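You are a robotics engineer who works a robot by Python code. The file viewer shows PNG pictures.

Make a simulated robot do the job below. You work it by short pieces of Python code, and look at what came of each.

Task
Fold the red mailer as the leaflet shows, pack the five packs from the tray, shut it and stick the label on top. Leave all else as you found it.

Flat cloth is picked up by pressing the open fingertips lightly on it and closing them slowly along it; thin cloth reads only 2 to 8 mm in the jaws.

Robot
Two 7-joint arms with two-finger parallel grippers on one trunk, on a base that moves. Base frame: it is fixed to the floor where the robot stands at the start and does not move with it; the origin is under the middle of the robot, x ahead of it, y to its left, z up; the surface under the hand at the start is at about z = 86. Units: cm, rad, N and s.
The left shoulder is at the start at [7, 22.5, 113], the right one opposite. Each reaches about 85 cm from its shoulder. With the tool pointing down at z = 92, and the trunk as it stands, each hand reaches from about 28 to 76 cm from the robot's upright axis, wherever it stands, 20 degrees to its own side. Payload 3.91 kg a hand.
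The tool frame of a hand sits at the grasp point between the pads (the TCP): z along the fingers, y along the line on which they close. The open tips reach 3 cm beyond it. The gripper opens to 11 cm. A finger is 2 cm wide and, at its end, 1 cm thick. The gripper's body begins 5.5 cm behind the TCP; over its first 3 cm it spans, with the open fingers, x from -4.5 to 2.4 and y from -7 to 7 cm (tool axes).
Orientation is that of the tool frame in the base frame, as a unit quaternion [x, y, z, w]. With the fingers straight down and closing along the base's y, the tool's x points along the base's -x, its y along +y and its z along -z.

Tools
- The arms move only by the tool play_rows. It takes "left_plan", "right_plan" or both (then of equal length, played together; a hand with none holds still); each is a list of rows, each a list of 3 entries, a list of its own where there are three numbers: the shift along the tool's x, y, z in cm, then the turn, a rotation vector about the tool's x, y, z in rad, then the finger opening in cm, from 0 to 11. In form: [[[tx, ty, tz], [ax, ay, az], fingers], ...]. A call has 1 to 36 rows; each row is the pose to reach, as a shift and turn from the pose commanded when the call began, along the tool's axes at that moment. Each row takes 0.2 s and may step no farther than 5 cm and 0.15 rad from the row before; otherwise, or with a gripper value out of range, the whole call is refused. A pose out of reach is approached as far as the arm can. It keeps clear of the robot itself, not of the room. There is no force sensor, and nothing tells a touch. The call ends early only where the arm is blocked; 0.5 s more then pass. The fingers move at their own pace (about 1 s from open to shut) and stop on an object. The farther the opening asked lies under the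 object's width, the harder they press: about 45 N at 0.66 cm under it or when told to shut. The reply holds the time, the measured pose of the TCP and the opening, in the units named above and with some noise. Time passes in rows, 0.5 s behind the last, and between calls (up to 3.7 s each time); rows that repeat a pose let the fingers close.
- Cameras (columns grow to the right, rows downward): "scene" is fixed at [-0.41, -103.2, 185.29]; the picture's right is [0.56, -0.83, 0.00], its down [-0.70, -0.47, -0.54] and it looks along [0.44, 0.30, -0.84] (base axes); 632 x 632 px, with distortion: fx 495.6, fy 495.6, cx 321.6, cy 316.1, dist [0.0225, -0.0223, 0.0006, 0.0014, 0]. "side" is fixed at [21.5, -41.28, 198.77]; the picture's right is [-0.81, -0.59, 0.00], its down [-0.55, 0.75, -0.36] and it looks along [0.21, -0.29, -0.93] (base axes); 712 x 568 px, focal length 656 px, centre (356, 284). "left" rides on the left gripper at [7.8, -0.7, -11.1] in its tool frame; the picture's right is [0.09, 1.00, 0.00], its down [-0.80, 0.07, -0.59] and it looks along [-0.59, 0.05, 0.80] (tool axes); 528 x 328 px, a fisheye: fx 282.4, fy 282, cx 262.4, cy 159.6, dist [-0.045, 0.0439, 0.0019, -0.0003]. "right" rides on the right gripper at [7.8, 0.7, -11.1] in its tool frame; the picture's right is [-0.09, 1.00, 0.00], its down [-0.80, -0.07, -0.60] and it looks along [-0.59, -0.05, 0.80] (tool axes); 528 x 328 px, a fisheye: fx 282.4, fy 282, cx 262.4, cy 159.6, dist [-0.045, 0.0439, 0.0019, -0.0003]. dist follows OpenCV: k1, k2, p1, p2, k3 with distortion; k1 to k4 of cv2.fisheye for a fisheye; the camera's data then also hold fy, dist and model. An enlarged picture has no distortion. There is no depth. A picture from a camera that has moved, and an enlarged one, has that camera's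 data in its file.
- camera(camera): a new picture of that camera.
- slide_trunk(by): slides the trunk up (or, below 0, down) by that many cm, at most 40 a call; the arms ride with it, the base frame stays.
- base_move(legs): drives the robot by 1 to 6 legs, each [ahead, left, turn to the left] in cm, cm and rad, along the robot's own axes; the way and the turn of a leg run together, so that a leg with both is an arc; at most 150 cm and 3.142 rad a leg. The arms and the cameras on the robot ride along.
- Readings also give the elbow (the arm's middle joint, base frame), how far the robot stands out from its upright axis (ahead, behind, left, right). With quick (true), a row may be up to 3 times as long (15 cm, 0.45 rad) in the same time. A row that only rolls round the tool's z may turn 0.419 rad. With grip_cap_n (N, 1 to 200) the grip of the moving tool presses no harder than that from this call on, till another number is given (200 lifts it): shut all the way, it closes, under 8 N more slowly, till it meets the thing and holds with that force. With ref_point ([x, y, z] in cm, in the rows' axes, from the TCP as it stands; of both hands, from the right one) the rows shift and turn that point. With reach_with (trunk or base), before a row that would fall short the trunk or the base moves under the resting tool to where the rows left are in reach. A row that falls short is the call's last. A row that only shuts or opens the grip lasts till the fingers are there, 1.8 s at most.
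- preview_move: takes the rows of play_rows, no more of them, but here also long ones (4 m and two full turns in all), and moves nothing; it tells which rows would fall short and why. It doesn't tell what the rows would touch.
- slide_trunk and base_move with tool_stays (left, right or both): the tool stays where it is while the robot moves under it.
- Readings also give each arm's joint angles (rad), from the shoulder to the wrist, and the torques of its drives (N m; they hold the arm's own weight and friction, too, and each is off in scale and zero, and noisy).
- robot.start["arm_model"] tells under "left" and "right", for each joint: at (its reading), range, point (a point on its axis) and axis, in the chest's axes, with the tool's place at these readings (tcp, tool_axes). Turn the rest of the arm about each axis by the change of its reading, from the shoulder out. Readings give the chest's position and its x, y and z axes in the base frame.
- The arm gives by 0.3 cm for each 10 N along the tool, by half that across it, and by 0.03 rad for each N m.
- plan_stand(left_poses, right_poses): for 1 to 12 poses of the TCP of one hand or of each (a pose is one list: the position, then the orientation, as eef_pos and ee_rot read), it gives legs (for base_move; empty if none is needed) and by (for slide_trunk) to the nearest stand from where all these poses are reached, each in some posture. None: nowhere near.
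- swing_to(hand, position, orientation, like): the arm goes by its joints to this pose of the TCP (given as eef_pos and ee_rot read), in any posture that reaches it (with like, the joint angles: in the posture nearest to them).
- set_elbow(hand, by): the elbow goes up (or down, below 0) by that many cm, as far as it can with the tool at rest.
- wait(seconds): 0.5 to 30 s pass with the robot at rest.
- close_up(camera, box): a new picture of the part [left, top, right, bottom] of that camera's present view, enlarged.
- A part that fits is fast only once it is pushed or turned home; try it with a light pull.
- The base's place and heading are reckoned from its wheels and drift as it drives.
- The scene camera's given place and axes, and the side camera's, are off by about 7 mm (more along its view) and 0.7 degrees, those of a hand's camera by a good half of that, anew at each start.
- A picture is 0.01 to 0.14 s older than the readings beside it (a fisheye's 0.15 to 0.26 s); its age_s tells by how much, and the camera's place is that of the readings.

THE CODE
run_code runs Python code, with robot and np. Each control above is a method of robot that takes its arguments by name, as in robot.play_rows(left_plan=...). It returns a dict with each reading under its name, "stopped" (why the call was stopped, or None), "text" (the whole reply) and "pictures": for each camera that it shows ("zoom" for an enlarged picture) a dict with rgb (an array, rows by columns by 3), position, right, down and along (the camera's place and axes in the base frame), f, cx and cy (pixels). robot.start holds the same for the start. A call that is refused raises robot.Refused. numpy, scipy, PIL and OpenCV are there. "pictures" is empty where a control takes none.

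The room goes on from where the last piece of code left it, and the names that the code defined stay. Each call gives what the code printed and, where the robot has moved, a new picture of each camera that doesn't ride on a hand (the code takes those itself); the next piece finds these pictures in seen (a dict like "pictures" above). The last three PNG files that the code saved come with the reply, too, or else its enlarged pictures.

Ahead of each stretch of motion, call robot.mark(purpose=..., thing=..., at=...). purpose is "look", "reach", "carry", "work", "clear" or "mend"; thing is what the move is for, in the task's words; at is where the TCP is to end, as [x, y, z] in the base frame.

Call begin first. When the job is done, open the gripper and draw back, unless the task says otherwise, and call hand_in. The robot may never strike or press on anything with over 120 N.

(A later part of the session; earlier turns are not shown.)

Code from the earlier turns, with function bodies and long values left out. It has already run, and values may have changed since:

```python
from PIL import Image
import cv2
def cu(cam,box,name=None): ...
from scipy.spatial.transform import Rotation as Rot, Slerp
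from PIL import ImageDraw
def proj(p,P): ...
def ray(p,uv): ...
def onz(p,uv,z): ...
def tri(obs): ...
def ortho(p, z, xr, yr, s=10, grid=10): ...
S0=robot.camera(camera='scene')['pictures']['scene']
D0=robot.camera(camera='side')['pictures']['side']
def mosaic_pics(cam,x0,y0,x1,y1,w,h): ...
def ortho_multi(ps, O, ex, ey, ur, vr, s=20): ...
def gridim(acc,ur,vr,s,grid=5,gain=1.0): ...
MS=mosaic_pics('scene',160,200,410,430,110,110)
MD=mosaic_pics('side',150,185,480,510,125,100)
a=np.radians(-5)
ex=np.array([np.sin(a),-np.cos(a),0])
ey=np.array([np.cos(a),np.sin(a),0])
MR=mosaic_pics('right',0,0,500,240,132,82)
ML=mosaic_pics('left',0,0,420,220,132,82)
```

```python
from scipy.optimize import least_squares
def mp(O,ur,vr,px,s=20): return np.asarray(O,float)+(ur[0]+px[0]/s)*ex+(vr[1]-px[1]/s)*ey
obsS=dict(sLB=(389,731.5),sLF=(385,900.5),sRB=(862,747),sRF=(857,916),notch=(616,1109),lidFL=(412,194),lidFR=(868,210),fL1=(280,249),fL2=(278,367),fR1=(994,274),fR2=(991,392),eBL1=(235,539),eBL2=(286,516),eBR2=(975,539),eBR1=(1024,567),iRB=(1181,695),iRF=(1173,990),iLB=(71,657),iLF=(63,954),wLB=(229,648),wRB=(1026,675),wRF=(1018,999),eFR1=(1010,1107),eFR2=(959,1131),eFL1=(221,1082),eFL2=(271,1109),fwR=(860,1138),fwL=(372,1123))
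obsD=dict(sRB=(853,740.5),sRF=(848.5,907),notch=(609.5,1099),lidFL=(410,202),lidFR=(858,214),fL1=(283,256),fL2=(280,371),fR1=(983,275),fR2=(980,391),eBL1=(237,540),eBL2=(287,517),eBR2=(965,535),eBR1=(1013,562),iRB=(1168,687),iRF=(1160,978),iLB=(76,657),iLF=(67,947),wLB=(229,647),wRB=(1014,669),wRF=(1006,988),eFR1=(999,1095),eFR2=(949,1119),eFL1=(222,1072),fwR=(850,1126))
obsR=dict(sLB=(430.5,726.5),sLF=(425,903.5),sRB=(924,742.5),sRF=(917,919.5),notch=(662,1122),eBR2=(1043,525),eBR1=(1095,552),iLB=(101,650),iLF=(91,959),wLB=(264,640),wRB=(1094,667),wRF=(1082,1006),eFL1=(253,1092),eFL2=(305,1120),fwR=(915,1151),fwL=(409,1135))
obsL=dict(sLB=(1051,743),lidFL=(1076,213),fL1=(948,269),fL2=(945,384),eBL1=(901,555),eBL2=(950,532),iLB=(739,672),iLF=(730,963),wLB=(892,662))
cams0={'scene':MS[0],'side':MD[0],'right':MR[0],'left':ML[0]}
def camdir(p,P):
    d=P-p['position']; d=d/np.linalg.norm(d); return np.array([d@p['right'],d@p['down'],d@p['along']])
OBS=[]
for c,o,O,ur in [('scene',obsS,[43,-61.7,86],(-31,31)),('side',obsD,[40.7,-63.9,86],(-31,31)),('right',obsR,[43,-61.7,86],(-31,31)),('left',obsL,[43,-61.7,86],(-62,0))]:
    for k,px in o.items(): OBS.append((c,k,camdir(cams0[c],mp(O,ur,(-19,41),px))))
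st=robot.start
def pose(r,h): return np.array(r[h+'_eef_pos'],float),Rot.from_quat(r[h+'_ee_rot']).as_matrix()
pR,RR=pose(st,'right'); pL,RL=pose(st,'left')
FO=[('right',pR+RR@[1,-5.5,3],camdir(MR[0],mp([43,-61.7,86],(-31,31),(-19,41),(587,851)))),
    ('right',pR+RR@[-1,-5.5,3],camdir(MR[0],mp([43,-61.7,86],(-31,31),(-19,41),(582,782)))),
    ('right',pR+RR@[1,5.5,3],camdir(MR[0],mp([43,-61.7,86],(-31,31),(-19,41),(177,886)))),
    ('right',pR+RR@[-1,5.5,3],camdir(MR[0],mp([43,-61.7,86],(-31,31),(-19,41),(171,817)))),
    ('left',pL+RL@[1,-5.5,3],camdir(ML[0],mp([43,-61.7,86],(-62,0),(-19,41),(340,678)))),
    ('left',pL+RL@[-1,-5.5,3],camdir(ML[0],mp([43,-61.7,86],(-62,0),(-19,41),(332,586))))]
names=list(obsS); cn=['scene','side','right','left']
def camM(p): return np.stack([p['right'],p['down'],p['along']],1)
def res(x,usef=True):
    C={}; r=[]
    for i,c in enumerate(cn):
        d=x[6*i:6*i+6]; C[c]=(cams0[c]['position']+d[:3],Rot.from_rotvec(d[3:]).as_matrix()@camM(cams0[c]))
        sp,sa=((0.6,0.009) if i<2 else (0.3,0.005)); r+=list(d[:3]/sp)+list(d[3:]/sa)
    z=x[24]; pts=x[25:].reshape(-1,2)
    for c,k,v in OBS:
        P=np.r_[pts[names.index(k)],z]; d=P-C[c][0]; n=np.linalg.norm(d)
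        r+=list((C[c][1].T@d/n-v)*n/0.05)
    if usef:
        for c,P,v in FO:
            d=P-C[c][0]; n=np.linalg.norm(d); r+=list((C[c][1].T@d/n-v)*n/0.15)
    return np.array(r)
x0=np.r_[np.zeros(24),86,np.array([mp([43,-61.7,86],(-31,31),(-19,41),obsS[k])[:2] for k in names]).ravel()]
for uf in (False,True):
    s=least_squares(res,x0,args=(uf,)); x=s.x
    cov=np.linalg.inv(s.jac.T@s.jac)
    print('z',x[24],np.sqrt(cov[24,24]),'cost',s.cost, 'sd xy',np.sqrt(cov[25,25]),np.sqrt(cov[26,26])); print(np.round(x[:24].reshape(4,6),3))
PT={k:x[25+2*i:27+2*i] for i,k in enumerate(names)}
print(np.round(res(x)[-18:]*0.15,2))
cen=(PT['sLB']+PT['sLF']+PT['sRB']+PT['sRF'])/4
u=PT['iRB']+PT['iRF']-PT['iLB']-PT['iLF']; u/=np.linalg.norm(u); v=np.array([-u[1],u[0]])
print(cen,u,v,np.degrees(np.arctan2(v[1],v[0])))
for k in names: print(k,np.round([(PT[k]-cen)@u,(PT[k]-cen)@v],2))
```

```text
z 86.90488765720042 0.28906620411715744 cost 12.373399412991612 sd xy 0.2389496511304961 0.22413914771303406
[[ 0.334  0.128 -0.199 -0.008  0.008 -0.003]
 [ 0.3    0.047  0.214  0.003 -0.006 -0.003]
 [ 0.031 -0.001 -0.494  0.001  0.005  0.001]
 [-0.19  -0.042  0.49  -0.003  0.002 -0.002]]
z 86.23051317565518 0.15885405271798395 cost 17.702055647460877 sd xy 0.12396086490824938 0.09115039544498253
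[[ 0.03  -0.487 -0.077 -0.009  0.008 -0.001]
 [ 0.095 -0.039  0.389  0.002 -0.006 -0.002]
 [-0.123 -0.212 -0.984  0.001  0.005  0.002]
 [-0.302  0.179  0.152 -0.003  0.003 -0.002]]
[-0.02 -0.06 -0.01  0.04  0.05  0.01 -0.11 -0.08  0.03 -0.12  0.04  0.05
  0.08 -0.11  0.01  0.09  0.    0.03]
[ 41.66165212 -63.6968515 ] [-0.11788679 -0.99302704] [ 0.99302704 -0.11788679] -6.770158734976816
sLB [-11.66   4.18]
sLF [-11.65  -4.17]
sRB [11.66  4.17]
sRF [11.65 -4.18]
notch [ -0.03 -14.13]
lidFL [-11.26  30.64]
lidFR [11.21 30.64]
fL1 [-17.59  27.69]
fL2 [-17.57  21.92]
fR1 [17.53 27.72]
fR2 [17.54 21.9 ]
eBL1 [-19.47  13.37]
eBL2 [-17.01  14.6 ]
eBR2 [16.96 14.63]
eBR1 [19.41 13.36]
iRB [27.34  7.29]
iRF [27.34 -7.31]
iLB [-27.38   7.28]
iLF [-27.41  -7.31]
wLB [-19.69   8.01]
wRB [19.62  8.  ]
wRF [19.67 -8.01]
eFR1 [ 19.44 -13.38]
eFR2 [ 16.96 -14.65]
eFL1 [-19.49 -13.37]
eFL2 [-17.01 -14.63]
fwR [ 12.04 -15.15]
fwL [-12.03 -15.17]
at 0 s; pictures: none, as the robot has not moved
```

```python
cu('scene',[130,180,270,330],'a.png')
cu('scene',[0,20,140,180],'b.png')
p=cu('scene',[490,395,600,505],'c.png'); LEAF_S=p
for i in range(4):
    r=robot.camera(camera='right'); print([k for k in r.keys()] if i==0 else '', r.get('right_eef_pos'), r['pictures']['right']['position'])
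print(r['text'])
```

```text
['stopped', 'text', 'taken', 'pictures'] None [ 28.56 -48.97 110.74]
 None [ 28.56 -48.97 110.74]
 None [ 28.56 -48.97 110.74]
 None [ 28.56 -48.97 110.74]
taken
at 0 s; pictures: a.png, b.png, c.png
```

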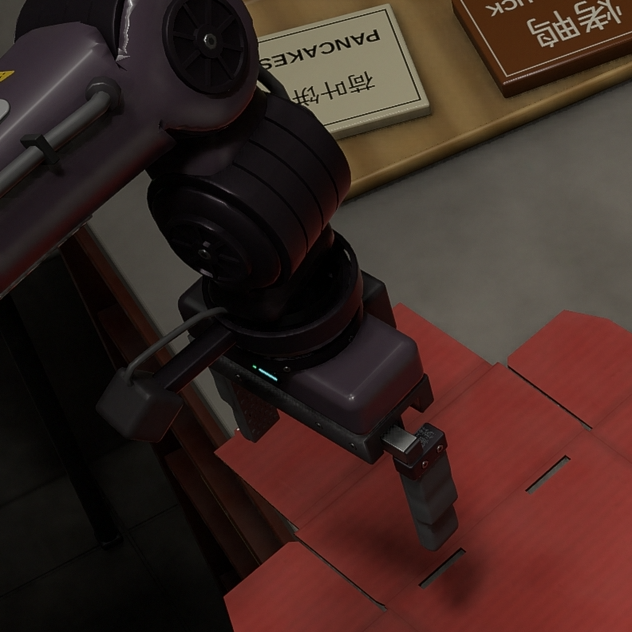

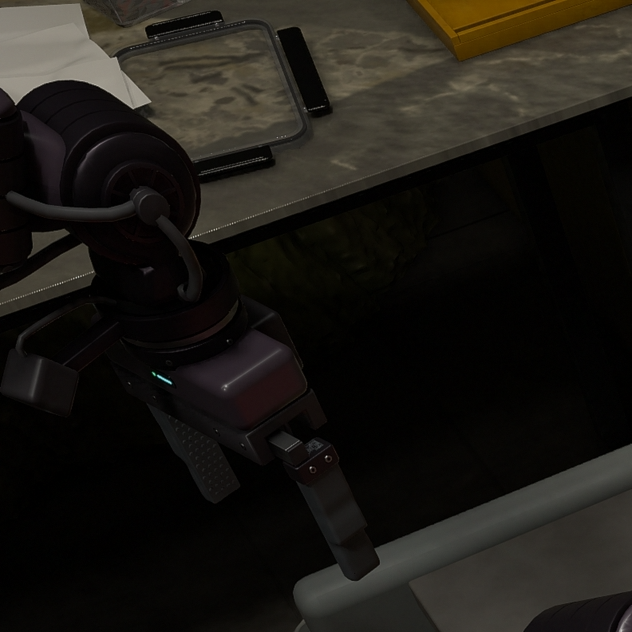

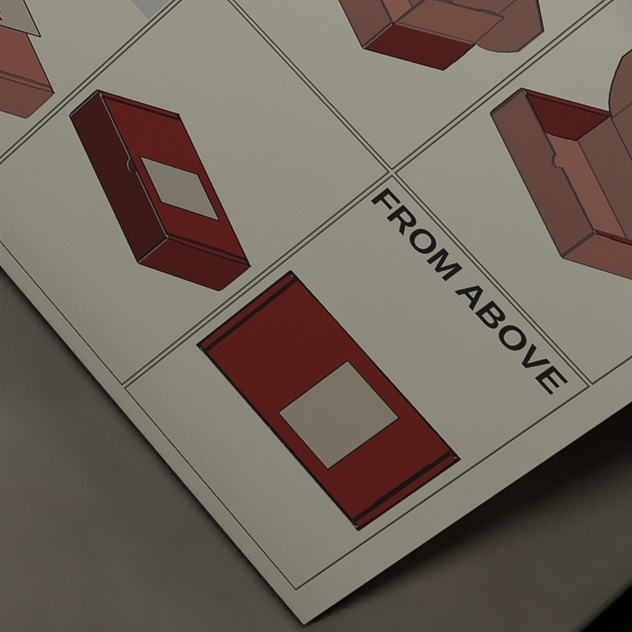

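```python
H=cv2.getPerspectiveTransform(np.float32([[291,271],[460,459],[358,530],[197,345]]),np.float32([[-12.4,8.05],[12.4,8.05],[12.4,-8.05],[-12.4,-8.05]]))
print(cv2.perspectiveTransform(np.float32([[[349,361],[398,418],[328,469],[279,413]]]),H))
AM=robot.start['arm_model']
def fk(h,q,full=False):
    m=AM[h]; R=np.eye(3); t=np.zeros(3); pts=[]; axs=[]
    for i in range(7):
        p=R@np.array(m['point'][i])+t; a=R@np.array(m['axis'][i]); a/=np.linalg.norm(a); pts.append(p); axs.append(a)
        Ri=Rot.from_rotvec(a*(q[i]-m['at'][i])).as_matrix(); R=Ri@R; t=Ri@(t-p)+p
    T=R@np.array(m['tcp'])+t; A=R@np.array(m['tool_axes']).T
    return (T,A,np.array(pts),np.array(axs)) if full else (T,A)
def jac(h,q):
    T,A,pts,axs=fk(h,q,True)
    return T,A,np.vstack([np.cross(axs,T-pts).T,axs.T]),pts
def ik(h,p,R,q0,it=60,w=20.):
    rg=np.array(AM[h]['range']); q=np.array(q0,float)
    for k in range(it):
        T,A,J,pts=jac(h,q); e=np.r_[p-T,w*Rot.from_matrix(R@A.T).as_rotvec()]
        if np.linalg.norm(e)<0.02: break
        J=J.copy(); J[3:]*=w; free=np.ones(7,bool)
        for _ in range(4):
            Jf=J*free; dq=Jf.T@np.linalg.solve(Jf@Jf.T+1.0*np.eye(6),e)
            bad=((q+dq>rg[:,1]-0.02)&(dq>0))|((q+dq<rg[:,0]+0.02)&(dq<0))
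            if not (bad&free).any(): break
            free&=~bad
        dq*=min(1,0.3/np.abs(dq).max()) if np.abs(dq).max()>0 else 0
        q=np.clip(q+dq,rg[:,0]+0.02,rg[:,1]-0.02)
    return q,np.linalg.norm(e)
for h in ('left','right'):
    print(h,np.round(fk(h,np.zeros(7),True)[2],1),np.round(fk(h,np.zeros(7),True)[3],2),np.round(fk(h,np.zeros(7))[0],1),np.round(fk(h,np.zeros(7))[1],2))
import inspect
print([m for m in dir(robot) if not m.startswith('_')])
```

```text
[[[-1.6752687  5.840079 ]
  [ 5.7059903  5.647171 ]
  [ 5.7522235 -5.702156 ]
  [-1.7014626 -5.7061367]]]
left [[  6.7  15.8   0. ]
 [  6.7  22.8  -0. ]
 [  6.7  22.7  -9. ]
 [  8.7  22.7 -30. ]
 [  6.8  22.6 -58.5]
 [  6.9  22.6 -66. ]
 [  6.9  22.6 -71.5]] [[ 0. -1.  0.]
 [ 1. -0.  0.]
 [-0.  0.  1.]
 [-0. -1.  0.]
 [ 1. -0.  0.]
 [-0. -1.  0.]
 [-0.  0.  1.]] [  6.9  22.6 -85. ] [[-1.  0.  0.]
 [ 0.  1. -0.]
 [-0. -0. -1.]]
right [[  6.7 -15.2   0.1]
 [  6.7 -22.2   0.1]
 [  6.7 -22.3  -8.9]
 [  8.8 -22.3 -29.9]
 [  6.8 -22.4 -58.4]
 [  6.9 -22.4 -65.9]
 [  6.9 -22.4 -71.4]] [[ 0. -1.  0.]
 [-1. -0. -0.]
 [ 0. -0. -1.]
 [ 0. -1.  0.]
 [-1. -0. -0.]
 [ 0. -1.  0.]
 [ 0. -0. -1.]] [  6.9 -22.4 -84.9] [[-1. -0.  0.]
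 [-0.  1. -0.]
 [-0. -0. -1.]]
['Refused', 'start']
at 0 s; pictures: none, as the robot has not moved
```

```python
s=least_squares(res,x0,args=(False,)); xa=s.x
s=least_squares(res,x0,args=(True,)); xb=s.x
xm=0.4*xa+0.6*xb
CAL={c:xm[6*i:6*i+6].copy() for i,c in enumerate(cn[:2])}
# hand-camera corrections in tool axes
HC={'right':(RR.T@xm[12:15],RR.T@xm[15:18]),'left':(RL.T@xm[18:21],RL.T@xm[21:24])}
def fixp(p,cam,Rtool=None):
    q=dict(p)
    if cam in CAL: dp,dr=CAL[cam][:3],CAL[cam][3:]
    else: dp,dr=Rtool@HC[cam][0],Rtool@HC[cam][1]
    Rm=Rot.from_rotvec(dr).as_matrix(); q['position']=p['position']+dp
    for k in ('right','down','along'): q[k]=Rm@p[k]
    return q
PT={k:xm[25+2*i:27+2*i] for i,k in enumerate(names)}
cen=(PT['sLB']+PT['sLF']+PT['sRB']+PT['sRF'])/4; Z0=xm[24]
def frame(c,ang,z): 
    return np.array([c[0],c[1],z]),np.array([[np.sin(ang),np.cos(ang),0],[-np.cos(ang),np.sin(ang),0],[0,0,1.]])
BO,BR=frame(cen,np.radians(-6.77),Z0); print(BO,BR)
def tob(P): return (np.asarray(P)-BO)@BR
def frb(p): return BO+np.asarray(p,float)@BR.T
Sf=fixp(S0,'scene'); Df=fixp(D0,'side')
zt=Z0-0.2
print('edge',[np.round(tob(onz(Df,q,zt)),1) for q in [(668,229),(600,272),(470,358),(160,561),(545,95)]])
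print('edge',[np.round(tob(onz(Sf,q,zt)),1) for q in [(455,632),(632,462),(270,99),(400,610),(300,480)]])
print('floor',[np.round(tob(onz(Df,q,0)),1) for q in [(578,385),(556,345),(690,540)]])
print('leaflet',[np.round(tob(onz(Df,q,zt)),1) for q in [(363,211),(540,117),(315,139)]],[np.round(tob(onz(Sf,q,zt)),1) for q in [(405,341),(543,502)]])
X,e=tri([(Sf,(488,238)),(Df,(316,68))]); print('leaflet top',np.round(tob(X),1),e)
print('tray',[np.round(tob(onz(Df,q,zt+1)),1) for q in [(72,295),(162,503),(47,565)]])
ps=[Sf]
gridim(ortho_multi([Sf],BO,BR[:,0],BR[:,1],(-85,70),(-45,60),8),(-85,70),(-45,60),8,10,1.5).save('a.png')
```

```text
[ 41.67816825 -63.57559564  86.50026297] [[-0.11788404  0.99302737  0.        ]
 [-0.99302737 -0.11788404  0.        ]
 [ 0.          0.          1.        ]]
edge [array([ 60.3, -28.1,  -0.2]), array([ 44.3, -23.7,  -0.2]), array([ 15.2, -16.4,  -0.2]), array([-43.9,  -1.4,  -0.2]), array([69.3,  7.7, -0.2])]
edge [array([ 62.2, -22.9,  -0.2]), array([73.2, 24. , -0.2]), array([-61.2,  61. ,  -0.2]), array([ 53.4, -26.4,  -0.2]), array([ 26. , -21.5,  -0.2])]
floor [array([ 57.9, -41.5, -86.5]), array([ 63.6, -28.9, -86.5]), array([ 43.2, -90.8, -86.5])]
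leaflet [array([23.8, 17.2, -0.2]), array([64.2,  5.2, -0.2]), array([29.3, 35.4, -0.2])] [array([23.5, 17. , -0.2]), array([63.6,  5.6, -0.2])]
leaflet top [27.8 31.4 25.8] [0.0594599721352606, 0.0594599721352816]
tray [array([-25.1,  44.2,   0.8]), array([-37.7,   4.8,   0.8]), array([-56.1,  11.1,   0.8])]
at 0 s; pictures: a.png
```

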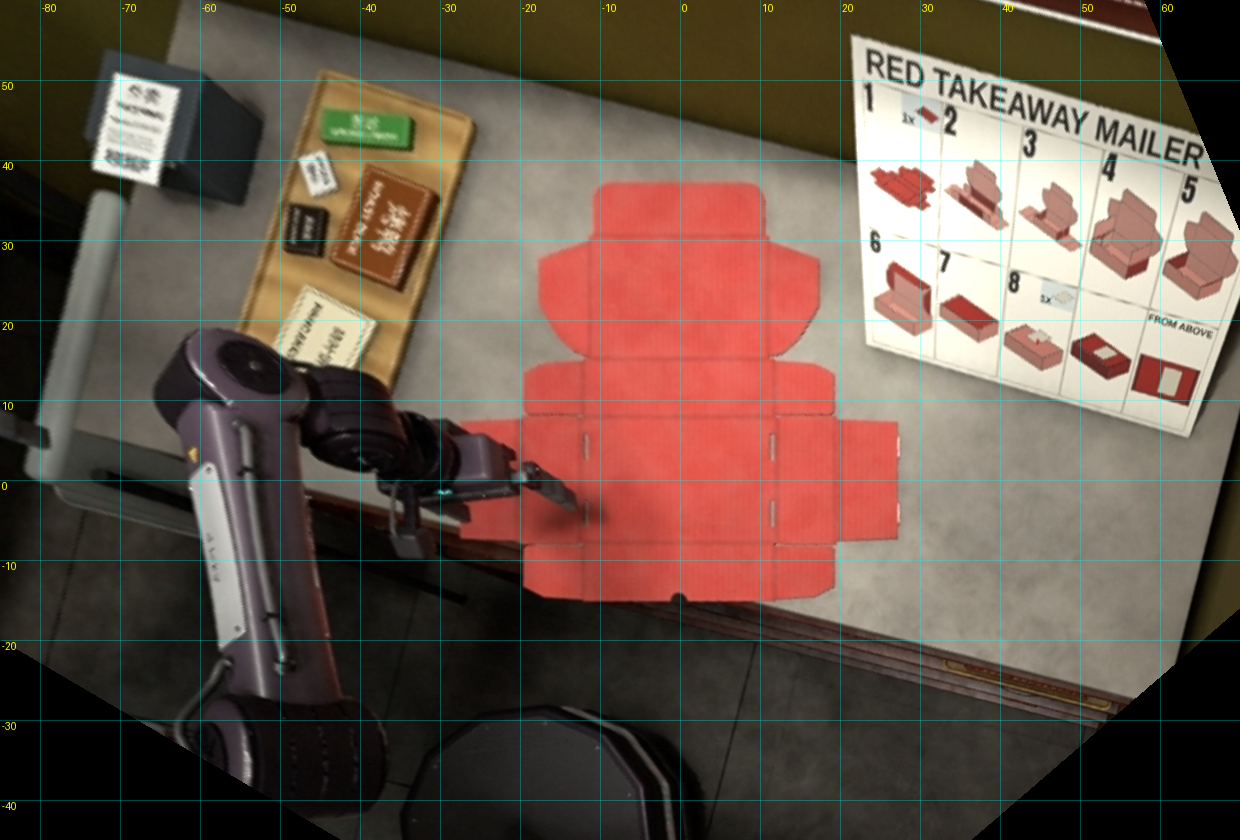

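```python
d2r=np.radians
def nrm(a): a=np.asarray(a,float); return a/np.linalg.norm(a)
def ori(z,y):
    z=nrm(z); y=np.asarray(y,float); y=nrm(y-(y@z)*z); return np.stack([np.cross(y,z),y,z],1)
def rotv(ax,deg): return Rot.from_rotvec(nrm(ax)*d2r(deg)).as_matrix()
def sd(a): return np.sin(d2r(a))
def cd(a): return np.cos(d2r(a))
rng=np.random.default_rng(0)
def iks(h,p,R,n=14):
    rg=np.array(AM[h]['range']); out=[]
    for i in range(n):
        q0=np.array([rng.uniform(-0.5,2.3),rng.uniform(0,1.8),rng.uniform(-1.5,1.5),rng.uniform(0.5,2.2),0,0,rng.uniform(-2.5,2.5)])
        q,e=ik(h,p,R,q0,40)
        if e<0.1: out.append(q)
    return out
def margin(h,q):
    rg=np.array(AM[h]['range']); return np.minimum(q-rg[:,0],rg[:,1]-q).min()
def tochest(p,R,su,sv,hz,yaw=0):
    M=rotv([0,0,1],yaw)@np.array([[0,-1,0],[1,0,0],[0,0,1.]]) # chest axes in box frame
    return M.T@(np.array(p,float)-[su,sv,hz-86.5]),M.T@R
KP=[('left','ramp',(-9,-15,-1),ori([sd(25)*cd(55),cd(25)*cd(55),-sd(55)],[-1,0,0])),
('right','hold',(3,2,3),ori([0,0,-1],[-1,0,0])),
('left','ear0 -u',(-12,14,6),ori([0,-sd(50),-cd(50)],[-1,0,0])),
('left','ear0 +u',(-12,14,6),ori([0,-sd(50),-cd(50)],[1,0,0])),
('left','ear2 +u',(-12,2,6),ori([0,cd(50),-sd(50)],[1,0,0])),
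('left','ear1',(-18,8,6),ori([cd(50),0,-sd(50)],[0,1,0])),
('left','side',(-24,0,3),ori([0,0,-1],[-1,0,0])),
('right','side',(24,0,3),ori([0,0,-1],[-1,0,0])),
('right','sidehi',(12,0,15),ori([0,0,-1],[-1,0,0])),
('right','lid',(8,4,28),ori([0,sd(30),-cd(30)],[-1,0,0]))]
import time; t0=time.time()
for D in (48,53):
  for hz in (113,125,135):
    print(D,hz,[(n,round(max([margin(h,q) for q in iks(h,*tochest(p,R,-3,-D,hz),n=8)]+[-1]),2)) for h,n,p,R in KP])
print(time.time()-t0)
```

```text
48 113 [('ramp', -1), ('hold', -1), ('ear0 -u', -1), ('ear0 +u', -1), ('ear2 +u', np.float64(0.27)), ('ear1', np.float64(0.51)), ('side', -1), ('side', -1), ('sidehi', -1), ('lid', -1)]
48 125 [('ramp', -1), ('hold', -1), ('ear0 -u', -1), ('ear0 +u', -1), ('ear2 +u', np.float64(0.48)), ('ear1', np.float64(0.55)), ('side', -1), ('side', -1), ('sidehi', -1), ('lid', -1)]
48 135 [('ramp', np.float64(0.53)), ('hold', -1), ('ear0 -u', -1), ('ear0 +u', -1), ('ear2 +u', np.float64(0.71)), ('ear1', np.float64(0.64)), ('side', np.float64(0.25)), ('side', np.float64(0.21)), ('sidehi', -1), ('lid', -1)]
53 113 [('ramp', -1), ('hold', -1), ('ear0 -u', -1), ('ear0 +u', -1), ('ear2 +u', np.float64(0.4)), ('ear1', np.float64(0.58)), ('side', -1), ('side', -1), ('sidehi', -1), ('lid', -1)]
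53 125 [('ramp', np.float64(0.34)), ('hold', -1), ('ear0 -u', -1), ('ear0 +u', -1), ('ear2 +u', np.float64(0.5)), ('ear1', np.float64(0.43)), ('side', -1), ('side', -1), ('sidehi', -1), ('lid', -1)]
53 135 [('ramp', np.float64(0.61)), ('hold', np.float64(0.32)), ('ear0 -u', -1), ('ear0 +u', -1), ('ear2 +u', np.float64(0.88)), ('ear1', np.float64(0.49)), ('side', np.float64(0.33)), ('side', np.float64(0.34)), ('sidehi', -1), ('lid', -1)]
17.163930892944336
at 0 s; pictures: none, as the robot has not moved
```

```python
def brot(a,th):
    K=np.zeros(a.shape[:-1]+(3,3)); K[...,0,1]=-a[...,2];K[...,0,2]=a[...,1];K[...,1,0]=a[...,2];K[...,1,2]=-a[...,0];K[...,2,0]=-a[...,1];K[...,2,1]=a[...,0]
    return np.eye(3)+np.sin(th)[...,None,None]*K+(1-np.cos(th))[...,None,None]*(K@K)
AMn={h:{k:np.array(v,float) for k,v in AM[h].items()} for h in AM}
for h in AMn:
    AMn[h]['axis']/=np.linalg.norm(AMn[h]['axis'],axis=1)[:,None]; AMn[h]['tool_axes']=Rot.from_matrix(AMn[h]['tool_axes'].T).as_matrix().T
def bfk(h,Q):
    m=AMn[h]; n=len(Q); R=np.tile(np.eye(3),(n,1,1)); t=np.zeros((n,3)); pts=[];axs=[]
    for i in range(7):
        p=R@m['point'][i]+t; a=R@m['axis'][i]; pts.append(p); axs.append(a)
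        Ri=brot(a,Q[:,i]-m['at'][i]); R=Ri@R; t=(Ri@(t-p)[...,None])[...,0]+p
    return R@m['tcp']+t,R@m['tool_axes'].T,np.stack(pts,1),np.stack(axs,1)
def bik(h,p,R,Q,it=50,w=20.,mg=0.02,step=0.35):
    rg=AMn[h]['range']; Q=Q.copy(); lo=rg[:,0]+mg; hi=rg[:,1]-mg
    for k in range(it):
        T,A,pts,axs=bfk(h,Q); e=np.concatenate([p-T,w*Rot.from_matrix(R@A.transpose(0,2,1)).as_rotvec()],1)
        if np.linalg.norm(e,axis=1).max()<0.02: break
        J=np.concatenate([np.cross(axs,T[:,None]-pts),w*axs],2).transpose(0,2,1); free=np.ones_like(Q,bool)
        for _ in range(3):
            Jf=J*free[:,None,:]; dq=(Jf.transpose(0,2,1)@np.linalg.solve(Jf@Jf.transpose(0,2,1)+1.0*np.eye(6),e[...,None]))[...,0]
            free&=~(((Q>=hi-1e-6)&(dq>0))|((Q<=lo+1e-6)&(dq<0)))
        dq*=np.minimum(1,step/np.maximum(np.abs(dq).max(1),1e-9))[:,None]; Q=np.clip(Q+dq,lo,hi)
    T,A,pts,axs=bfk(h,Q); e=np.concatenate([p-T,w*Rot.from_matrix(R@A.transpose(0,2,1)).as_rotvec()],1)
    return Q,np.linalg.norm(e,axis=1),pts
def sols(h,p,R,n=150):
    rg=AMn[h]['range']; Q=rng.uniform(rg[:,0],rg[:,1],(n,7))
    Q,e,pts=bik(h,p,R,Q); k=e<0.1; Q=Q[k]; pts=pts[k]
    mg=np.minimum(Q-rg[:,0],rg[:,1]-Q).min(1) if len(Q) else np.zeros(0)
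    o=np.argsort(-mg); return Q[o],mg[o],pts[o]
def summ(h,p,R):
    Q,mg,pts=sols(h,p,R)
    if not len(Q): return '-'
    lo=mg[Q[:,5]*1<0]; hi=mg[Q[:,5]>0]
    return '%s/%s'%('%.2f'%lo.max() if len(lo) else '-','%.2f'%hi.max() if len(hi) else '-')
t0=time.time()
print([n for h,n,p,R in KP])
for D in (48,55,62):
  for hz in (100,113,125,135,144):
    print(D,hz,[summ(h,*tochest(p,R,-3,-D,hz)) for h,n,p,R in KP])
print(time.time()-t0)
```

```text
['ramp', 'hold', 'ear0 -u', 'ear0 +u', 'ear2 +u', 'ear1', 'side', 'side', 'sidehi', 'lid']
48 100 ['-', '-/0.18', '-', '-', '0.32/0.40', '-/0.52', '-/0.22', '-/0.12', '-/0.11', '-/0.10']
48 113 ['-', '-/0.17', '-', '-', '0.39/-', '-/0.49', '-/0.29', '-/0.25', '-/0.17', '-/0.16']
48 125 ['0.24/-', '0.09/0.22', '-', '-', '0.53/-', '-/0.55', '0.19/0.26', '0.22/0.14', '-/0.23', '0.10/0.02']
48 135 ['0.53/-', '0.36/0.38', '-', '-', '0.73/-', '0.12/0.73', '0.42/0.37', '0.47/0.42', '0.14/0.27', '0.15/-']
48 144 ['0.86/-', '0.50/0.49', '-', '-', '0.97/-', '0.41/0.70', '0.55/0.30', '0.58/0.34', '0.28/0.38', '0.40/-']
55 100 ['0.06/-', '-/0.18', '-', '-', '0.41/0.32', '-/0.43', '-/0.12', '-/0.13', '-/0.02', '-/0.08']
55 113 ['0.20/-', '-/0.28', '-', '-', '0.44/-', '-/0.53', '-/0.26', '-/0.14', '-/0.24', '-/0.24']
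55 125 ['0.39/-', '0.16/0.37', '-', '-', '0.72/-', '0.14/0.63', '0.09/0.38', '0.10/0.36', '-/0.22', '0.19/0.22']
55 135 ['0.66/-', '0.33/0.36', '-', '-', '0.95/-', '0.38/0.53', '0.37/0.41', '0.39/0.45', '0.08/0.37', '0.29/0.02']
55 144 ['0.98/-', '0.32/0.09', '-', '-', '0.87/-', '-', '0.58/0.54', '0.63/0.51', '0.28/0.42', '0.46/-']
62 100 ['0.08/-', '-', '-', '-', '0.44/0.34', '0.14/0.17', '-/0.08', '-/0.10', '-', '-/0.05']
62 113 ['0.39/-', '0.06/0.21', '-', '-', '0.47/-', '0.27/0.28', '-/0.24', '-/0.24', '-/0.15', '-/0.30']
62 125 ['0.60/-', '0.28/0.14', '-', '-', '0.75/-', '0.22/0.15', '0.21/0.30', '0.22/0.34', '-/0.26', '0.19/0.26']
62 135 ['0.84/-', '0.23/-', '-', '-', '0.84/-', '-', '0.52/0.38', '0.57/0.41', '0.17/0.30', '0.42/0.29']
62 144 ['0.92/-', '-', '-', '-', '0.71/-', '-', '0.30/-', '0.22/-', '0.43/0.36', '0.52/0.04']
24.654098749160767
at 0 s; pictures: none, as the robot has not moved
```

```python
def boxedges(lo,hi):
    c=np.array([[x,y,z] for x in (lo[0],hi[0]) for y in (lo[1],hi[1]) for z in (lo[2],hi[2])],float)
    return [(c[i],c[j]) for i in range(8) for j in range(i) if bin(i^j).count('1')==1]
def handboxes(w):
    B=[((-1,w/2,0.5),(1,w/2+1,3)),((-1,-w/2-1,0.5),(1,-w/2,3)),((-1.2,w/2,-5.5),(1.2,w/2+1.5,0.5)),((-1.2,-w/2-1.5,-5.5),(1.2,-w/2,0.5)),
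       ((-2.4,-7,-10),(2.4,7,-5.5)),((-4.5,-2.5,-10),(-2.4,2.5,-5.5)),((-4,-4,-14),(4,4,-10)),((7,-1.7,-14),(10.5,2.2,-10))]
    return B
def drawsegs(p,segs,col=(0,255,0),im=None,gain=1.0,n=8):
    if im is None: im=Image.fromarray(np.clip(p['rgb']*float(gain),0,255).astype(np.uint8))
    d=ImageDraw.Draw(im)
    for a,b in segs:
        P=np.linspace(a,b,n)
        if ((P-p['position'])@p['along']).min()<0.5: continue
        d.line([tuple(q) for q in proj(p,P)],fill=col,width=1)
    return im
def handsegs(P,R,w): return [(P+R@a,P+R@b) for lo,hi in handboxes(w) for a,b in boxedges(lo,hi)]
p=fixp(cu('scene',[130,180,270,330]),'scene'); drawsegs(p,handsegs(pR,RR,11),gain=2).save('a.png')
p=fixp(cu('scene',[0,20,140,180]),'scene'); drawsegs(p,handsegs(pL,RL,11),gain=2.5).save('b.png')
p=cu('scene',[180,0,632,330]); Image.fromarray(np.clip(p['rgb']*1.5,0,255).astype(np.uint8)).save('c.png')
```

```text
at 0 s; pictures: a.png, b.png, c.png
```

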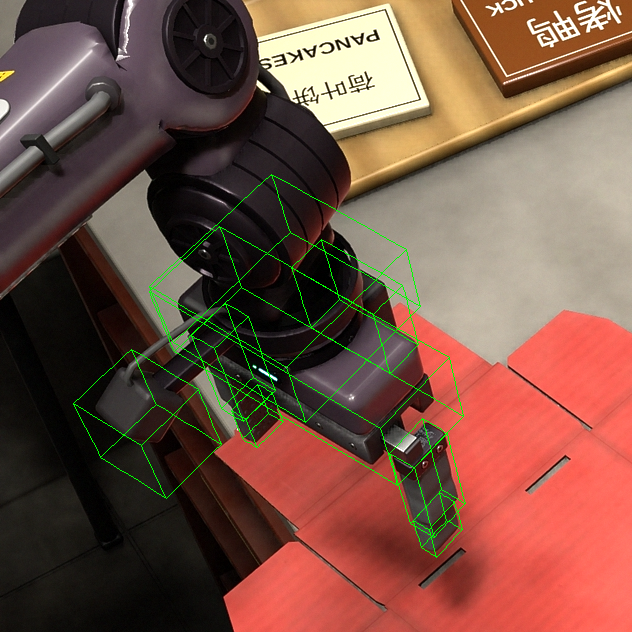

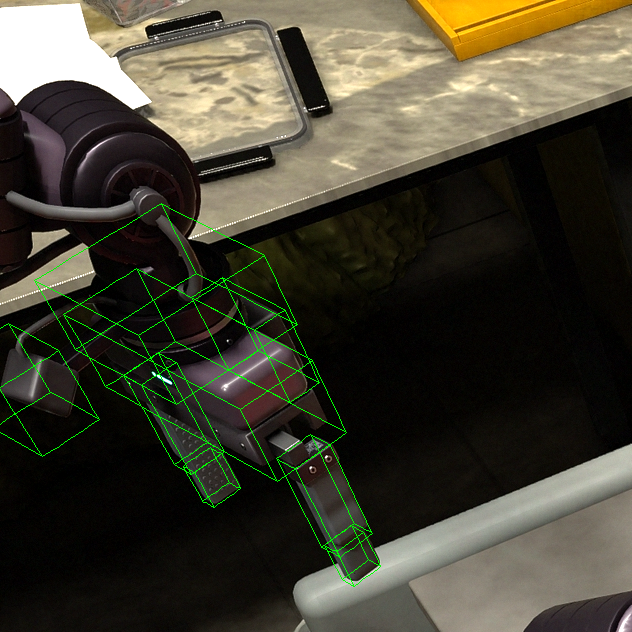

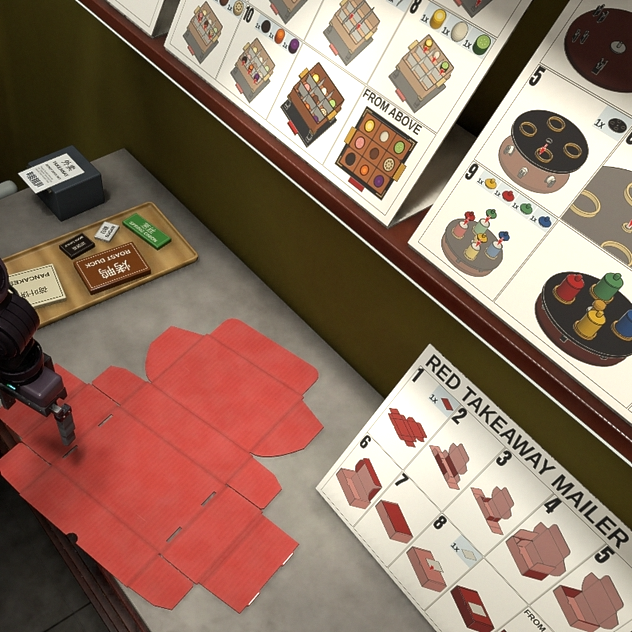

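```python
def slerp(R0,R1,t): return R0@Rot.from_rotvec(Rot.from_matrix(R0.T@R1).as_rotvec()*t).as_matrix()
def ang(R0,R1): return np.linalg.norm(Rot.from_matrix(R0.T@R1).as_rotvec())
def seg(a,b,n=None,v=3.5,w=0.13):
    if n is None: n=int(max(1,np.ceil(np.linalg.norm(np.array(b[0])-a[0])/v),np.ceil(ang(a[1],b[1])/w)))
    return [(np.array(a[0],float)*(1-t)+np.array(b[0],float)*t,slerp(a[1],b[1],t),a[2]*(1-t)+b[2]*t) for t in np.arange(1,n+1)/n]
def flow(keys,v=3.5,w=0.13,n=None,rc=2.5,ease=True):
    # rows along the keys with rounded corners; keys[0] is the start and is not returned
    D=[keys[0]]; 
    for a,b in zip(keys[:-1],keys[1:]):
        m=int(max(1,np.ceil(np.linalg.norm(np.array(b[0],float)-a[0])/0.1),np.ceil(ang(a[1],b[1])/(0.1*w/v)))); D+=seg(a,b,m)
    P=np.array([np.array(d[0],float) for d in D]); N=len(P); k=int(rc/0.1); Ps=P.copy()
    for i in range(N):
        j=min(k,i,N-1-i); Ps[i]=P[i-j:i+j+1].mean(0)
    if n is None: n=int(max(1,np.ceil((N-1)*0.1/v*(1.15 if ease else 1))))
    t=np.arange(1,n+1)/n
    if ease and n>2: t=0.75*t+0.25*(3*t**2-2*t**3)
    return [(Ps[i],D[i][1],D[i][2]) for i in np.round(t*(N-1)).astype(int)]
def track(h,rows,stand,q0=None):
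    # follow a path given in the box frame, keeping the joints off their limits
    rg=AMn[h]['range']; out=[]
    if q0 is None:
        Q,mg,_=sols(h,*tochest(rows[0][0],rows[0][1],*stand)); k=Q[:,5]<0
        if not k.any(): return None
        q0=Q[k][0]
    q=np.array(q0,float)
    for p,R,g in rows:
        pc,Rc=tochest(p,R,*stand)
        Q=np.clip(q+np.r_[np.zeros((1,7)),rng.normal(0,0.08,(24,7))],rg[:,0],rg[:,1]); Q,e,pts=bik(h,pc,Rc,Q,15)
        mg=np.minimum(Q-rg[:,0],rg[:,1]-Q); c=e*10+(1/(mg+0.1)).sum(1)*0.05+np.linalg.norm(Q-q,axis=1)*0.2
        i=np.argmin(c); q=Q[i]; out.append((q,e[i],mg[i].min(),pts[i]))
    return out
def rep(o):
    if o is None: return 'no start'
    return 'err %.2f minmargin %.2f at %d (J%d) qend %s'%(max(a[1] for a in o),min(a[2] for a in o),np.argmin([a[2] for a in o]),0,np.round(o[-1][0],2))
RD=ori([0,0,-1],[-1,0,0])
def earpose(th,ph,be,r=6.5,hgt=5.0):
    M=rotv([1,0,0],th); e=M@[-cd(ph),0,sd(ph)]; up=M@[0,1,0]; nn=M@[sd(ph),0,cd(ph)]
    return (np.array([-12.04,7.95,0])+r*e+hgt*up,ori(-e*cd(be)-up*sd(be),-nn),0)
for stand in [(-3,-48,138),(-3,-48,130),(-3,-52,135),(-3,-45,135)]:
    print(stand)
    A=[earpose(110*t,90*(1-t),15*t) for t in np.linspace(0,1,14)]
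    print(' ear unfold',rep(track('left',A,stand)))
    A=[(earpose(90*t,90,0,6,6)[0],rotv([1,0,0],-10+70*t)@RD,0) for t in np.linspace(0,1,10)]
    print(' ear pivot',rep(track('left',A,stand)))
    A=[((-23+12*t,0,3+14*t),RD,0) for t in np.linspace(0,1,6)]
    print(' side',rep(track('left',A,stand)), rep(track('right',[((-p[0],p[1],p[2]),R,g) for p,R,g in A],stand)))
```

```text
(-3, -48, 138)
 ear unfold err 0.00 minmargin 0.33 at 1 (J0) qend [ 0.87  0.51 -1.51  0.61 -0.53  1.2   0.02]
 ear pivot err 0.00 minmargin 0.22 at 0 (J0) qend [ 0.21  0.48 -1.19  1.63  0.82 -0.68  0.56]
 side err 0.00 minmargin 0.19 at 5 (J0) qend [ 1.6   0.38 -1.89  1.56 -1.27  0.03  2.75] err 0.00 minmargin 0.23 at 5 (J0) qend [ 1.64  0.56 -1.94  1.65 -1.24  0.04  2.65]
(-3, -48, 130)
 ear unfold err 0.00 minmargin 0.14 at 4 (J0) qend [ 0.81  0.66 -1.07  0.89 -1.04  0.89 -0.24]
 ear pivot err 0.00 minmargin 0.22 at 2 (J0) qend [ 0.83  0.66 -1.82  1.87  0.9  -1.1   0.93]
 side err 4.21 minmargin 0.02 at 2 (J0) qend [ 0.25 -0.07 -0.35  1.89  0.04 -1.99  0.32] err 0.00 minmargin 0.19 at 3 (J0) qend [ 1.89  0.56 -2.01  1.74 -1.26  0.23  2.73]
(-3, -52, 135)
 ear unfold err 0.00 minmargin 0.30 at 0 (J0) qend [ 0.97  0.4  -1.58  0.43 -0.55  1.29  0.07]
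 ear pivot no start
 side err 0.00 minmargin 0.19 at 5 (J0) qend [ 1.69  0.31 -1.93  1.41 -1.27  0.16  2.67] err 0.00 minmargin 0.18 at 5 (J0) qend [ 1.69  0.5  -1.92  1.49 -1.28  0.13  2.57]
(-3, -45, 135)
 ear unfold err 0.00 minmargin 0.30 at 0 (J0) qend [ 0.74  0.66 -1.18  0.89 -0.88  0.96 -0.22]
 ear pivot err 0.00 minmargin 0.26 at 1 (J0) qend [ 0.59  0.61 -1.72  1.77  1.06 -0.95  0.75]
 side err 0.00 minmargin 0.15 at 5 (J0) qend [ 1.67  0.43 -1.87  1.73 -1.31  0.05  2.86] err 0.00 minmargin 0.20 at 5 (J0) qend [ 1.73  0.62 -1.95  1.82 -1.26  0.06  2.76]
at 0 s; pictures: none, as the robot has not moved
```

```python
STAND=(-3,-47,141)
def quat(R): return Rot.from_matrix(R).as_quat().tolist()
R_ramp=ori([sd(25)*cd(55),cd(25)*cd(55),-sd(55)],[-cd(25),sd(25),0])
R_hold=rotv([1,0,0],10)@RD
ready={'left':((-12,-19,14),R_ramp),'right':((3,-1,15),R_hold)}
QL={}
for h,(p,R) in ready.items():
    pc,Rc=tochest(p,R,*STAND); Q,mg,pts=sols(h,pc,Rc,400); k=(Q[:,5]<-0.5)
    print(h,np.round(pc,1)); 
    for q,m,pt in list(zip(Q[k],mg[k],pts[k]))[:60:8]: print('  ',np.round(q,2),round(m,2),np.round(pt[3],0))
    QL[h]=(pc,Rc,Q[k][0])
print(robot.plan_stand(left_poses=[list(frb((-9,-15,-1)))+quat(BR@R_ramp),list(frb((-15,11,3)))+quat(BR@RD),list(frb((-24,0,3)))+quat(BR@RD)],right_poses=[list(frb((3,1,3)))+quat(BR@R_hold),list(frb((24,0,3)))+quat(BR@RD)])['text'])
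```

```text
left [ 28.    9.  -40.5]
   [ 0.22  1.01 -1.51  2.36  0.53 -1.02  0.63] 0.15 [ 11.  47. -17.]
   [ 0.12  1.   -1.4   2.36  0.53 -1.01  0.58] 0.15 [  9.  47. -18.]
   [ 0.02  0.98 -1.31  2.37  0.53 -1.01  0.52] 0.15 [  8.  47. -18.]
   [-0.1   0.95 -1.19  2.37  0.52 -0.99  0.45] 0.15 [  5.  46. -19.]
   [ 0.65  1.01 -1.92  2.37  0.52 -1.06  0.87] 0.15 [ 17.  47. -14.]
   [-0.27  0.88 -1.02  2.37  0.51 -0.98  0.33] 0.15 [  2.  45. -20.]
   [ 0.83  0.99 -2.09  2.37  0.5  -1.07  0.99] 0.15 [ 19.  47. -13.]
   [-0.35  0.84 -0.95  2.37  0.5  -0.97  0.28] 0.15 [  1.  44. -20.]
right [ 46.   -6.  -39.5]
   [ 0.11  0.03 -0.47  1.79 -0.   -1.72  0.47] 0.29 [ 12. -22. -30.]
   [ 0.12  0.05 -0.52  1.79  0.17 -1.72  0.36] 0.29 [ 12. -23. -29.]
   [ 0.14  0.07 -0.56  1.78  0.29 -1.72  0.28] 0.29 [ 13. -23. -29.]
   [ 0.15  0.08 -0.58  1.78  0.37 -1.72  0.22] 0.28 [ 13. -24. -29.]
   [ 0.17  0.09 -0.63  1.77  0.51 -1.73  0.13] 0.28 [ 13. -24. -29.]
   [ 0.11 -0.12 -0.23  1.74 -0.78 -1.75  1.  ] 0.26 [ 12. -18. -29.]
   [ 0.12 -0.14 -0.19  1.72 -0.9  -1.76  1.08] 0.24 [ 12. -18. -29.]
   [ 0.35  0.15 -0.88  1.66  1.23 -1.82 -0.35] 0.18 [ 18. -25. -27.]
legs: [[0.0, -37.5, 0.0], [0.0, 0.0, -0.262]]
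by: 0.0
at 0 s; pictures: scene, side
```

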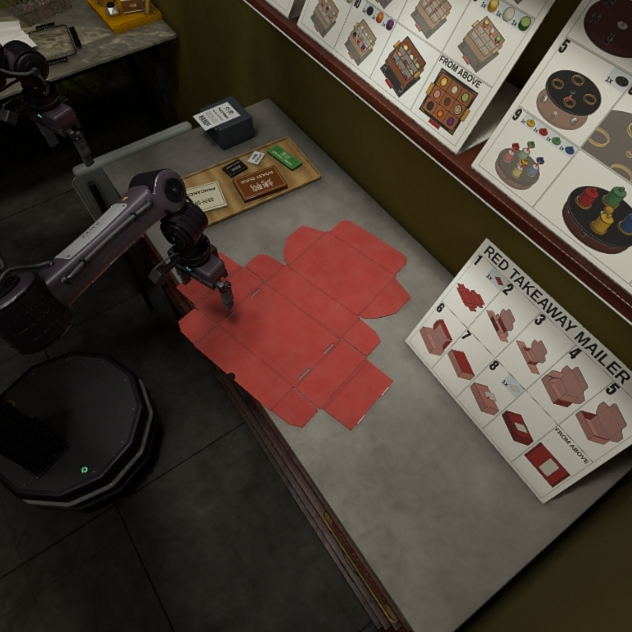

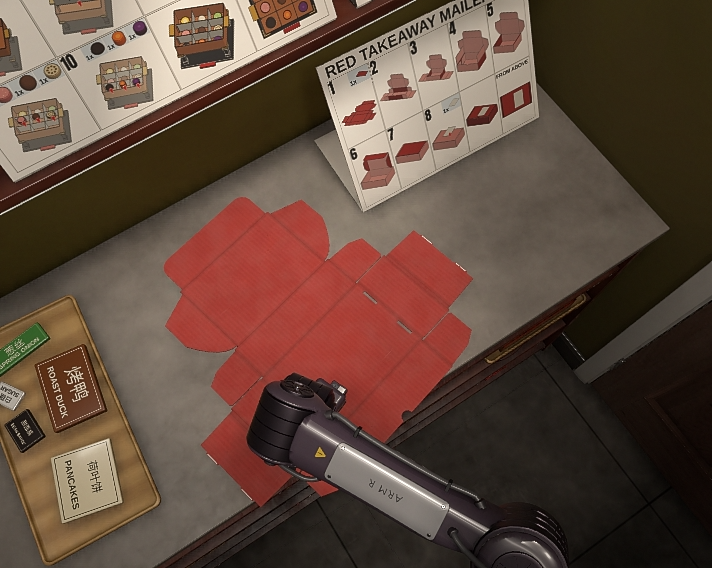

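```python
STAND=(-3,-47,143)
ready={'left':((-12,-19,10),R_ramp),'right':((3,-1,13),R_hold)}
robot.mark(purpose='reach',thing='red mailer',at=frb(ready['right'][0]).tolist())
r=robot.slide_trunk(by=30); print(r['text'])
for h,like in (('left',[0.0,0.85,-1.2,2.2,0.5,-1.0,0.5]),('right',[0.12,0.1,-0.55,1.7,0.2,-1.6,0.3])):
    pc,Rc=tochest(*ready[h],*STAND)
    Q,e,_=bik(h,pc,Rc,np.array([like],float)); print(np.round(Q,2),e)
    robot.mark(purpose='reach',thing='red mailer',at=(pc+[0,0,143]).tolist())
    try:
        r=robot.swing_to(hand=h,position=(pc+[0,0,143]).tolist(),orientation=quat(Rc),like=Q[0].tolist()); print(r['text'])
    except robot.Refused as ex_: print('refused',ex_); break
```

```text
t: 4.3
left_eef_pos: [44.3, -4.41, 140.02]
left_ee_rot: [0.0, 1.0, 0.001, -0.001]
left_gripper_width: 11.02
left_joint angles: [2.702, -0.054, -2.243, 1.581, -0.771, 1.122, -3.0]
left_joint torques: [13.02, 5.81, 2.65, -7.42, -0.06, 0.06, -0.05]
left_elbow: [20.88, 19.2, 169.11]
right_eef_pos: [36.36, -49.63, 129.16]
right_ee_rot: [-0.001, 1.0, 0.001, -0.001]
right_gripper_width: 11.0
right_joint angles: [0.157, 2.058, -0.143, 1.841, -1.464, 0.469, 1.792]
right_joint torques: [6.52, 8.7, 6.66, -3.14, -0.14, 0.06, 0.03]
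right_elbow: [6.78, -48.94, 156.91]
trunk travel left (down, up): [-92.5, 1.5]
robot x, y, heading: [0.06, 0.17, -0.0]
stands out: [48.8, 26.5, 28.5, 56.7]
chest position: [0.45, -0.43, 142.99]
chest axes: [[1.0, 0.0, -0.0032], [0.0, 1.0, 0.0025], [0.0032, -0.0025, 1.0]]
[[-0.07  0.9  -1.24  2.18  0.48 -0.87  0.53]] [0.00278619]
t: 10.2
left_eef_pos: [28.05, 8.85, 96.6]
left_ee_rot: [0.208, 0.931, -0.066, 0.293]
left_gripper_width: 11.02
left_joint angles: [-0.091, 0.908, -1.237, 2.185, 0.494, -0.85, 0.513]
left_joint torques: [2.74, 2.49, 2.58, 7.79, 0.5, 0.35, 0.01]
left_elbow: [6.01, 45.03, 123.03]
right_eef_pos: [36.4, -49.68, 129.31]
right_ee_rot: [-0.001, 1.0, 0.001, -0.001]
right_gripper_width: 11.0
right_joint angles: [0.143, 2.059, -0.136, 1.831, -1.463, 0.473, 1.787]
right_joint torques: [5.93, 8.54, 6.36, -3.21, -0.05, 0.02, 0.05]
right_elbow: [7.0, -48.9, 157.13]
trunk travel left (down, up): [-92.5, 1.5]
robot x, y, heading: [0.06, 0.17, -0.0]
stands out: [40.8, 26.5, 52.0, 56.6]
chest position: [0.26, -0.19, 142.96]
chest axes: [[1.0, 0.0, -0.0019], [0.0, 1.0, 0.0011], [0.0019, -0.0011, 1.0]]
[[ 0.1   0.05 -0.53  1.7   0.22 -1.61  0.31]] [0.00015314]
t: 15.2
left_eef_pos: [28.09, 9.06, 96.43]
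left_ee_rot: [0.207, 0.931, -0.067, 0.293]
left_gripper_width: 11.02
left_joint angles: [-0.106, 0.902, -1.22, 2.183, 0.489, -0.848, 0.504]
left_joint torques: [2.27, 3.21, 2.3, 8.25, 0.58, 0.49, -0.03]
left_elbow: [5.82, 44.79, 122.98]
right_eef_pos: [46.15, -5.9, 99.54]
right_ee_rot: [-0.003, 0.996, 0.0, 0.088]
right_gripper_width: 11.0
right_joint angles: [0.082, 0.056, -0.51, 1.721, 0.075, -1.611, 0.433]
right_joint torques: [7.51, -3.15, 0.77, 7.77, 0.11, 0.08, 0.04]
right_elbow: [11.45, -23.15, 113.29]
trunk travel left (down, up): [-92.5, 1.5]
robot x, y, heading: [0.06, 0.17, -0.0]
stands out: [49.4, 26.5, 52.2, 29.5]
chest position: [0.22, 0.04, 142.96]
chest axes: [[1.0, 0.0, -0.0022], [0.0, 1.0, -0.0009], [0.0022, 0.0009, 1.0]]
at 15 s; pictures: scene, side
```

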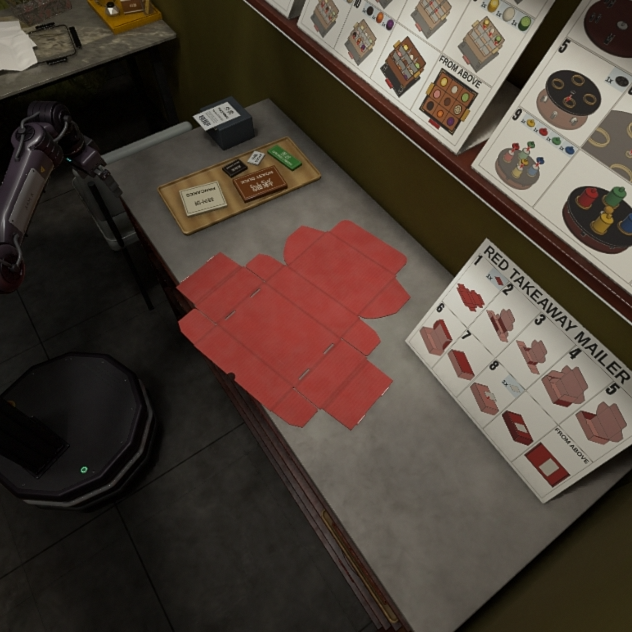

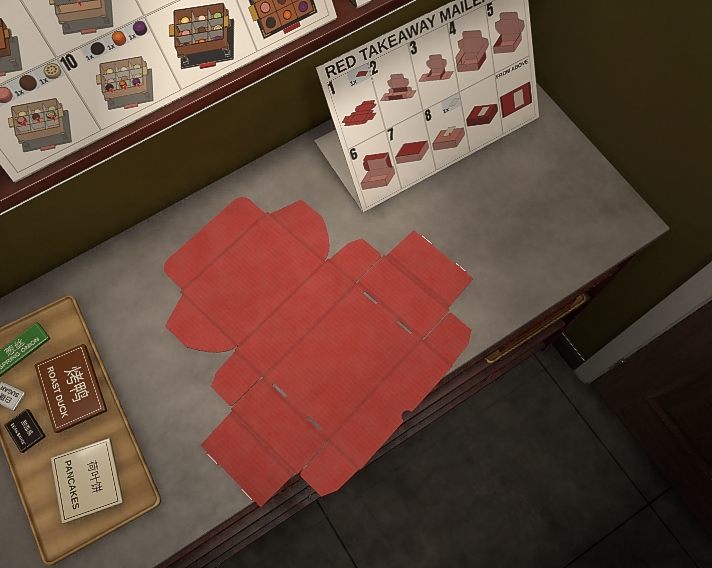

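```python
TRAY_S=[cu('scene',b) for b in ([150,150,260,260],[230,110,340,220],[175,70,285,180])]
TRAY_D=[cu('side',b) for b in ([0,290,125,390],[0,350,125,450],[20,430,145,530],[40,468,165,568])]
PRE_R=(robot.camera(camera='right')['pictures']['right'],pose(r,'right'))
REF_S=robot.camera(camera='scene')['pictures']['scene']; REF_D=robot.camera(camera='side')['pictures']['side']
tgt=frb((-3,-47,0)); th=d2r(-6.77); dxy=tgt[:2]-[0.06,0.17]
leg=rotv([0,0,1],-np.degrees(th)/2)[:2,:2]@dxy; print(tgt,leg)
robot.mark(purpose='reach',thing='red mailer',at=frb(ready['right'][0]).tolist())
r=robot.base_move(legs=[[float(leg[0]),float(leg[1]),float(th)]]); print(r['text'])
```

```text
[ -4.64046595 -55.05596382  86.50026297] [ -1.43144628 -55.40715136]
t: 19.0
left_eef_pos: [24.42, -49.0, 96.58]
left_ee_rot: [0.264, 0.916, -0.084, 0.289]
left_gripper_width: 11.02
left_joint angles: [-0.106, 0.902, -1.22, 2.183, 0.489, -0.848, 0.504]
left_joint torques: [2.25, 3.3, 1.97, 8.37, 0.76, 0.51, -0.06]
left_elbow: [6.45, -10.75, 123.16]
right_eef_pos: [40.36, -66.13, 99.55]
right_ee_rot: [0.059, 0.995, -0.005, 0.086]
right_gripper_width: 11.0
right_joint angles: [0.082, 0.058, -0.508, 1.723, 0.075, -1.613, 0.431]
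right_joint torques: [7.42, -3.04, 0.49, 7.64, 0.09, 0.09, 0.07]
right_elbow: [3.46, -78.63, 113.47]
trunk travel left (down, up): [-92.5, 1.5]
robot x, y, heading: [-4.54, -54.34, -0.121]
stands out: [49.4, 26.5, 52.1, 29.6]
chest position: [-4.4, -54.5, 142.99]
chest axes: [[0.9926, -0.1217, -0.0022], [0.1217, 0.9926, -0.0001], [0.0022, -0.0001, 1.0]]
at 19 s; pictures: scene, side, 089_zoom.png, 090_zoom.png, 091_zoom.png
```

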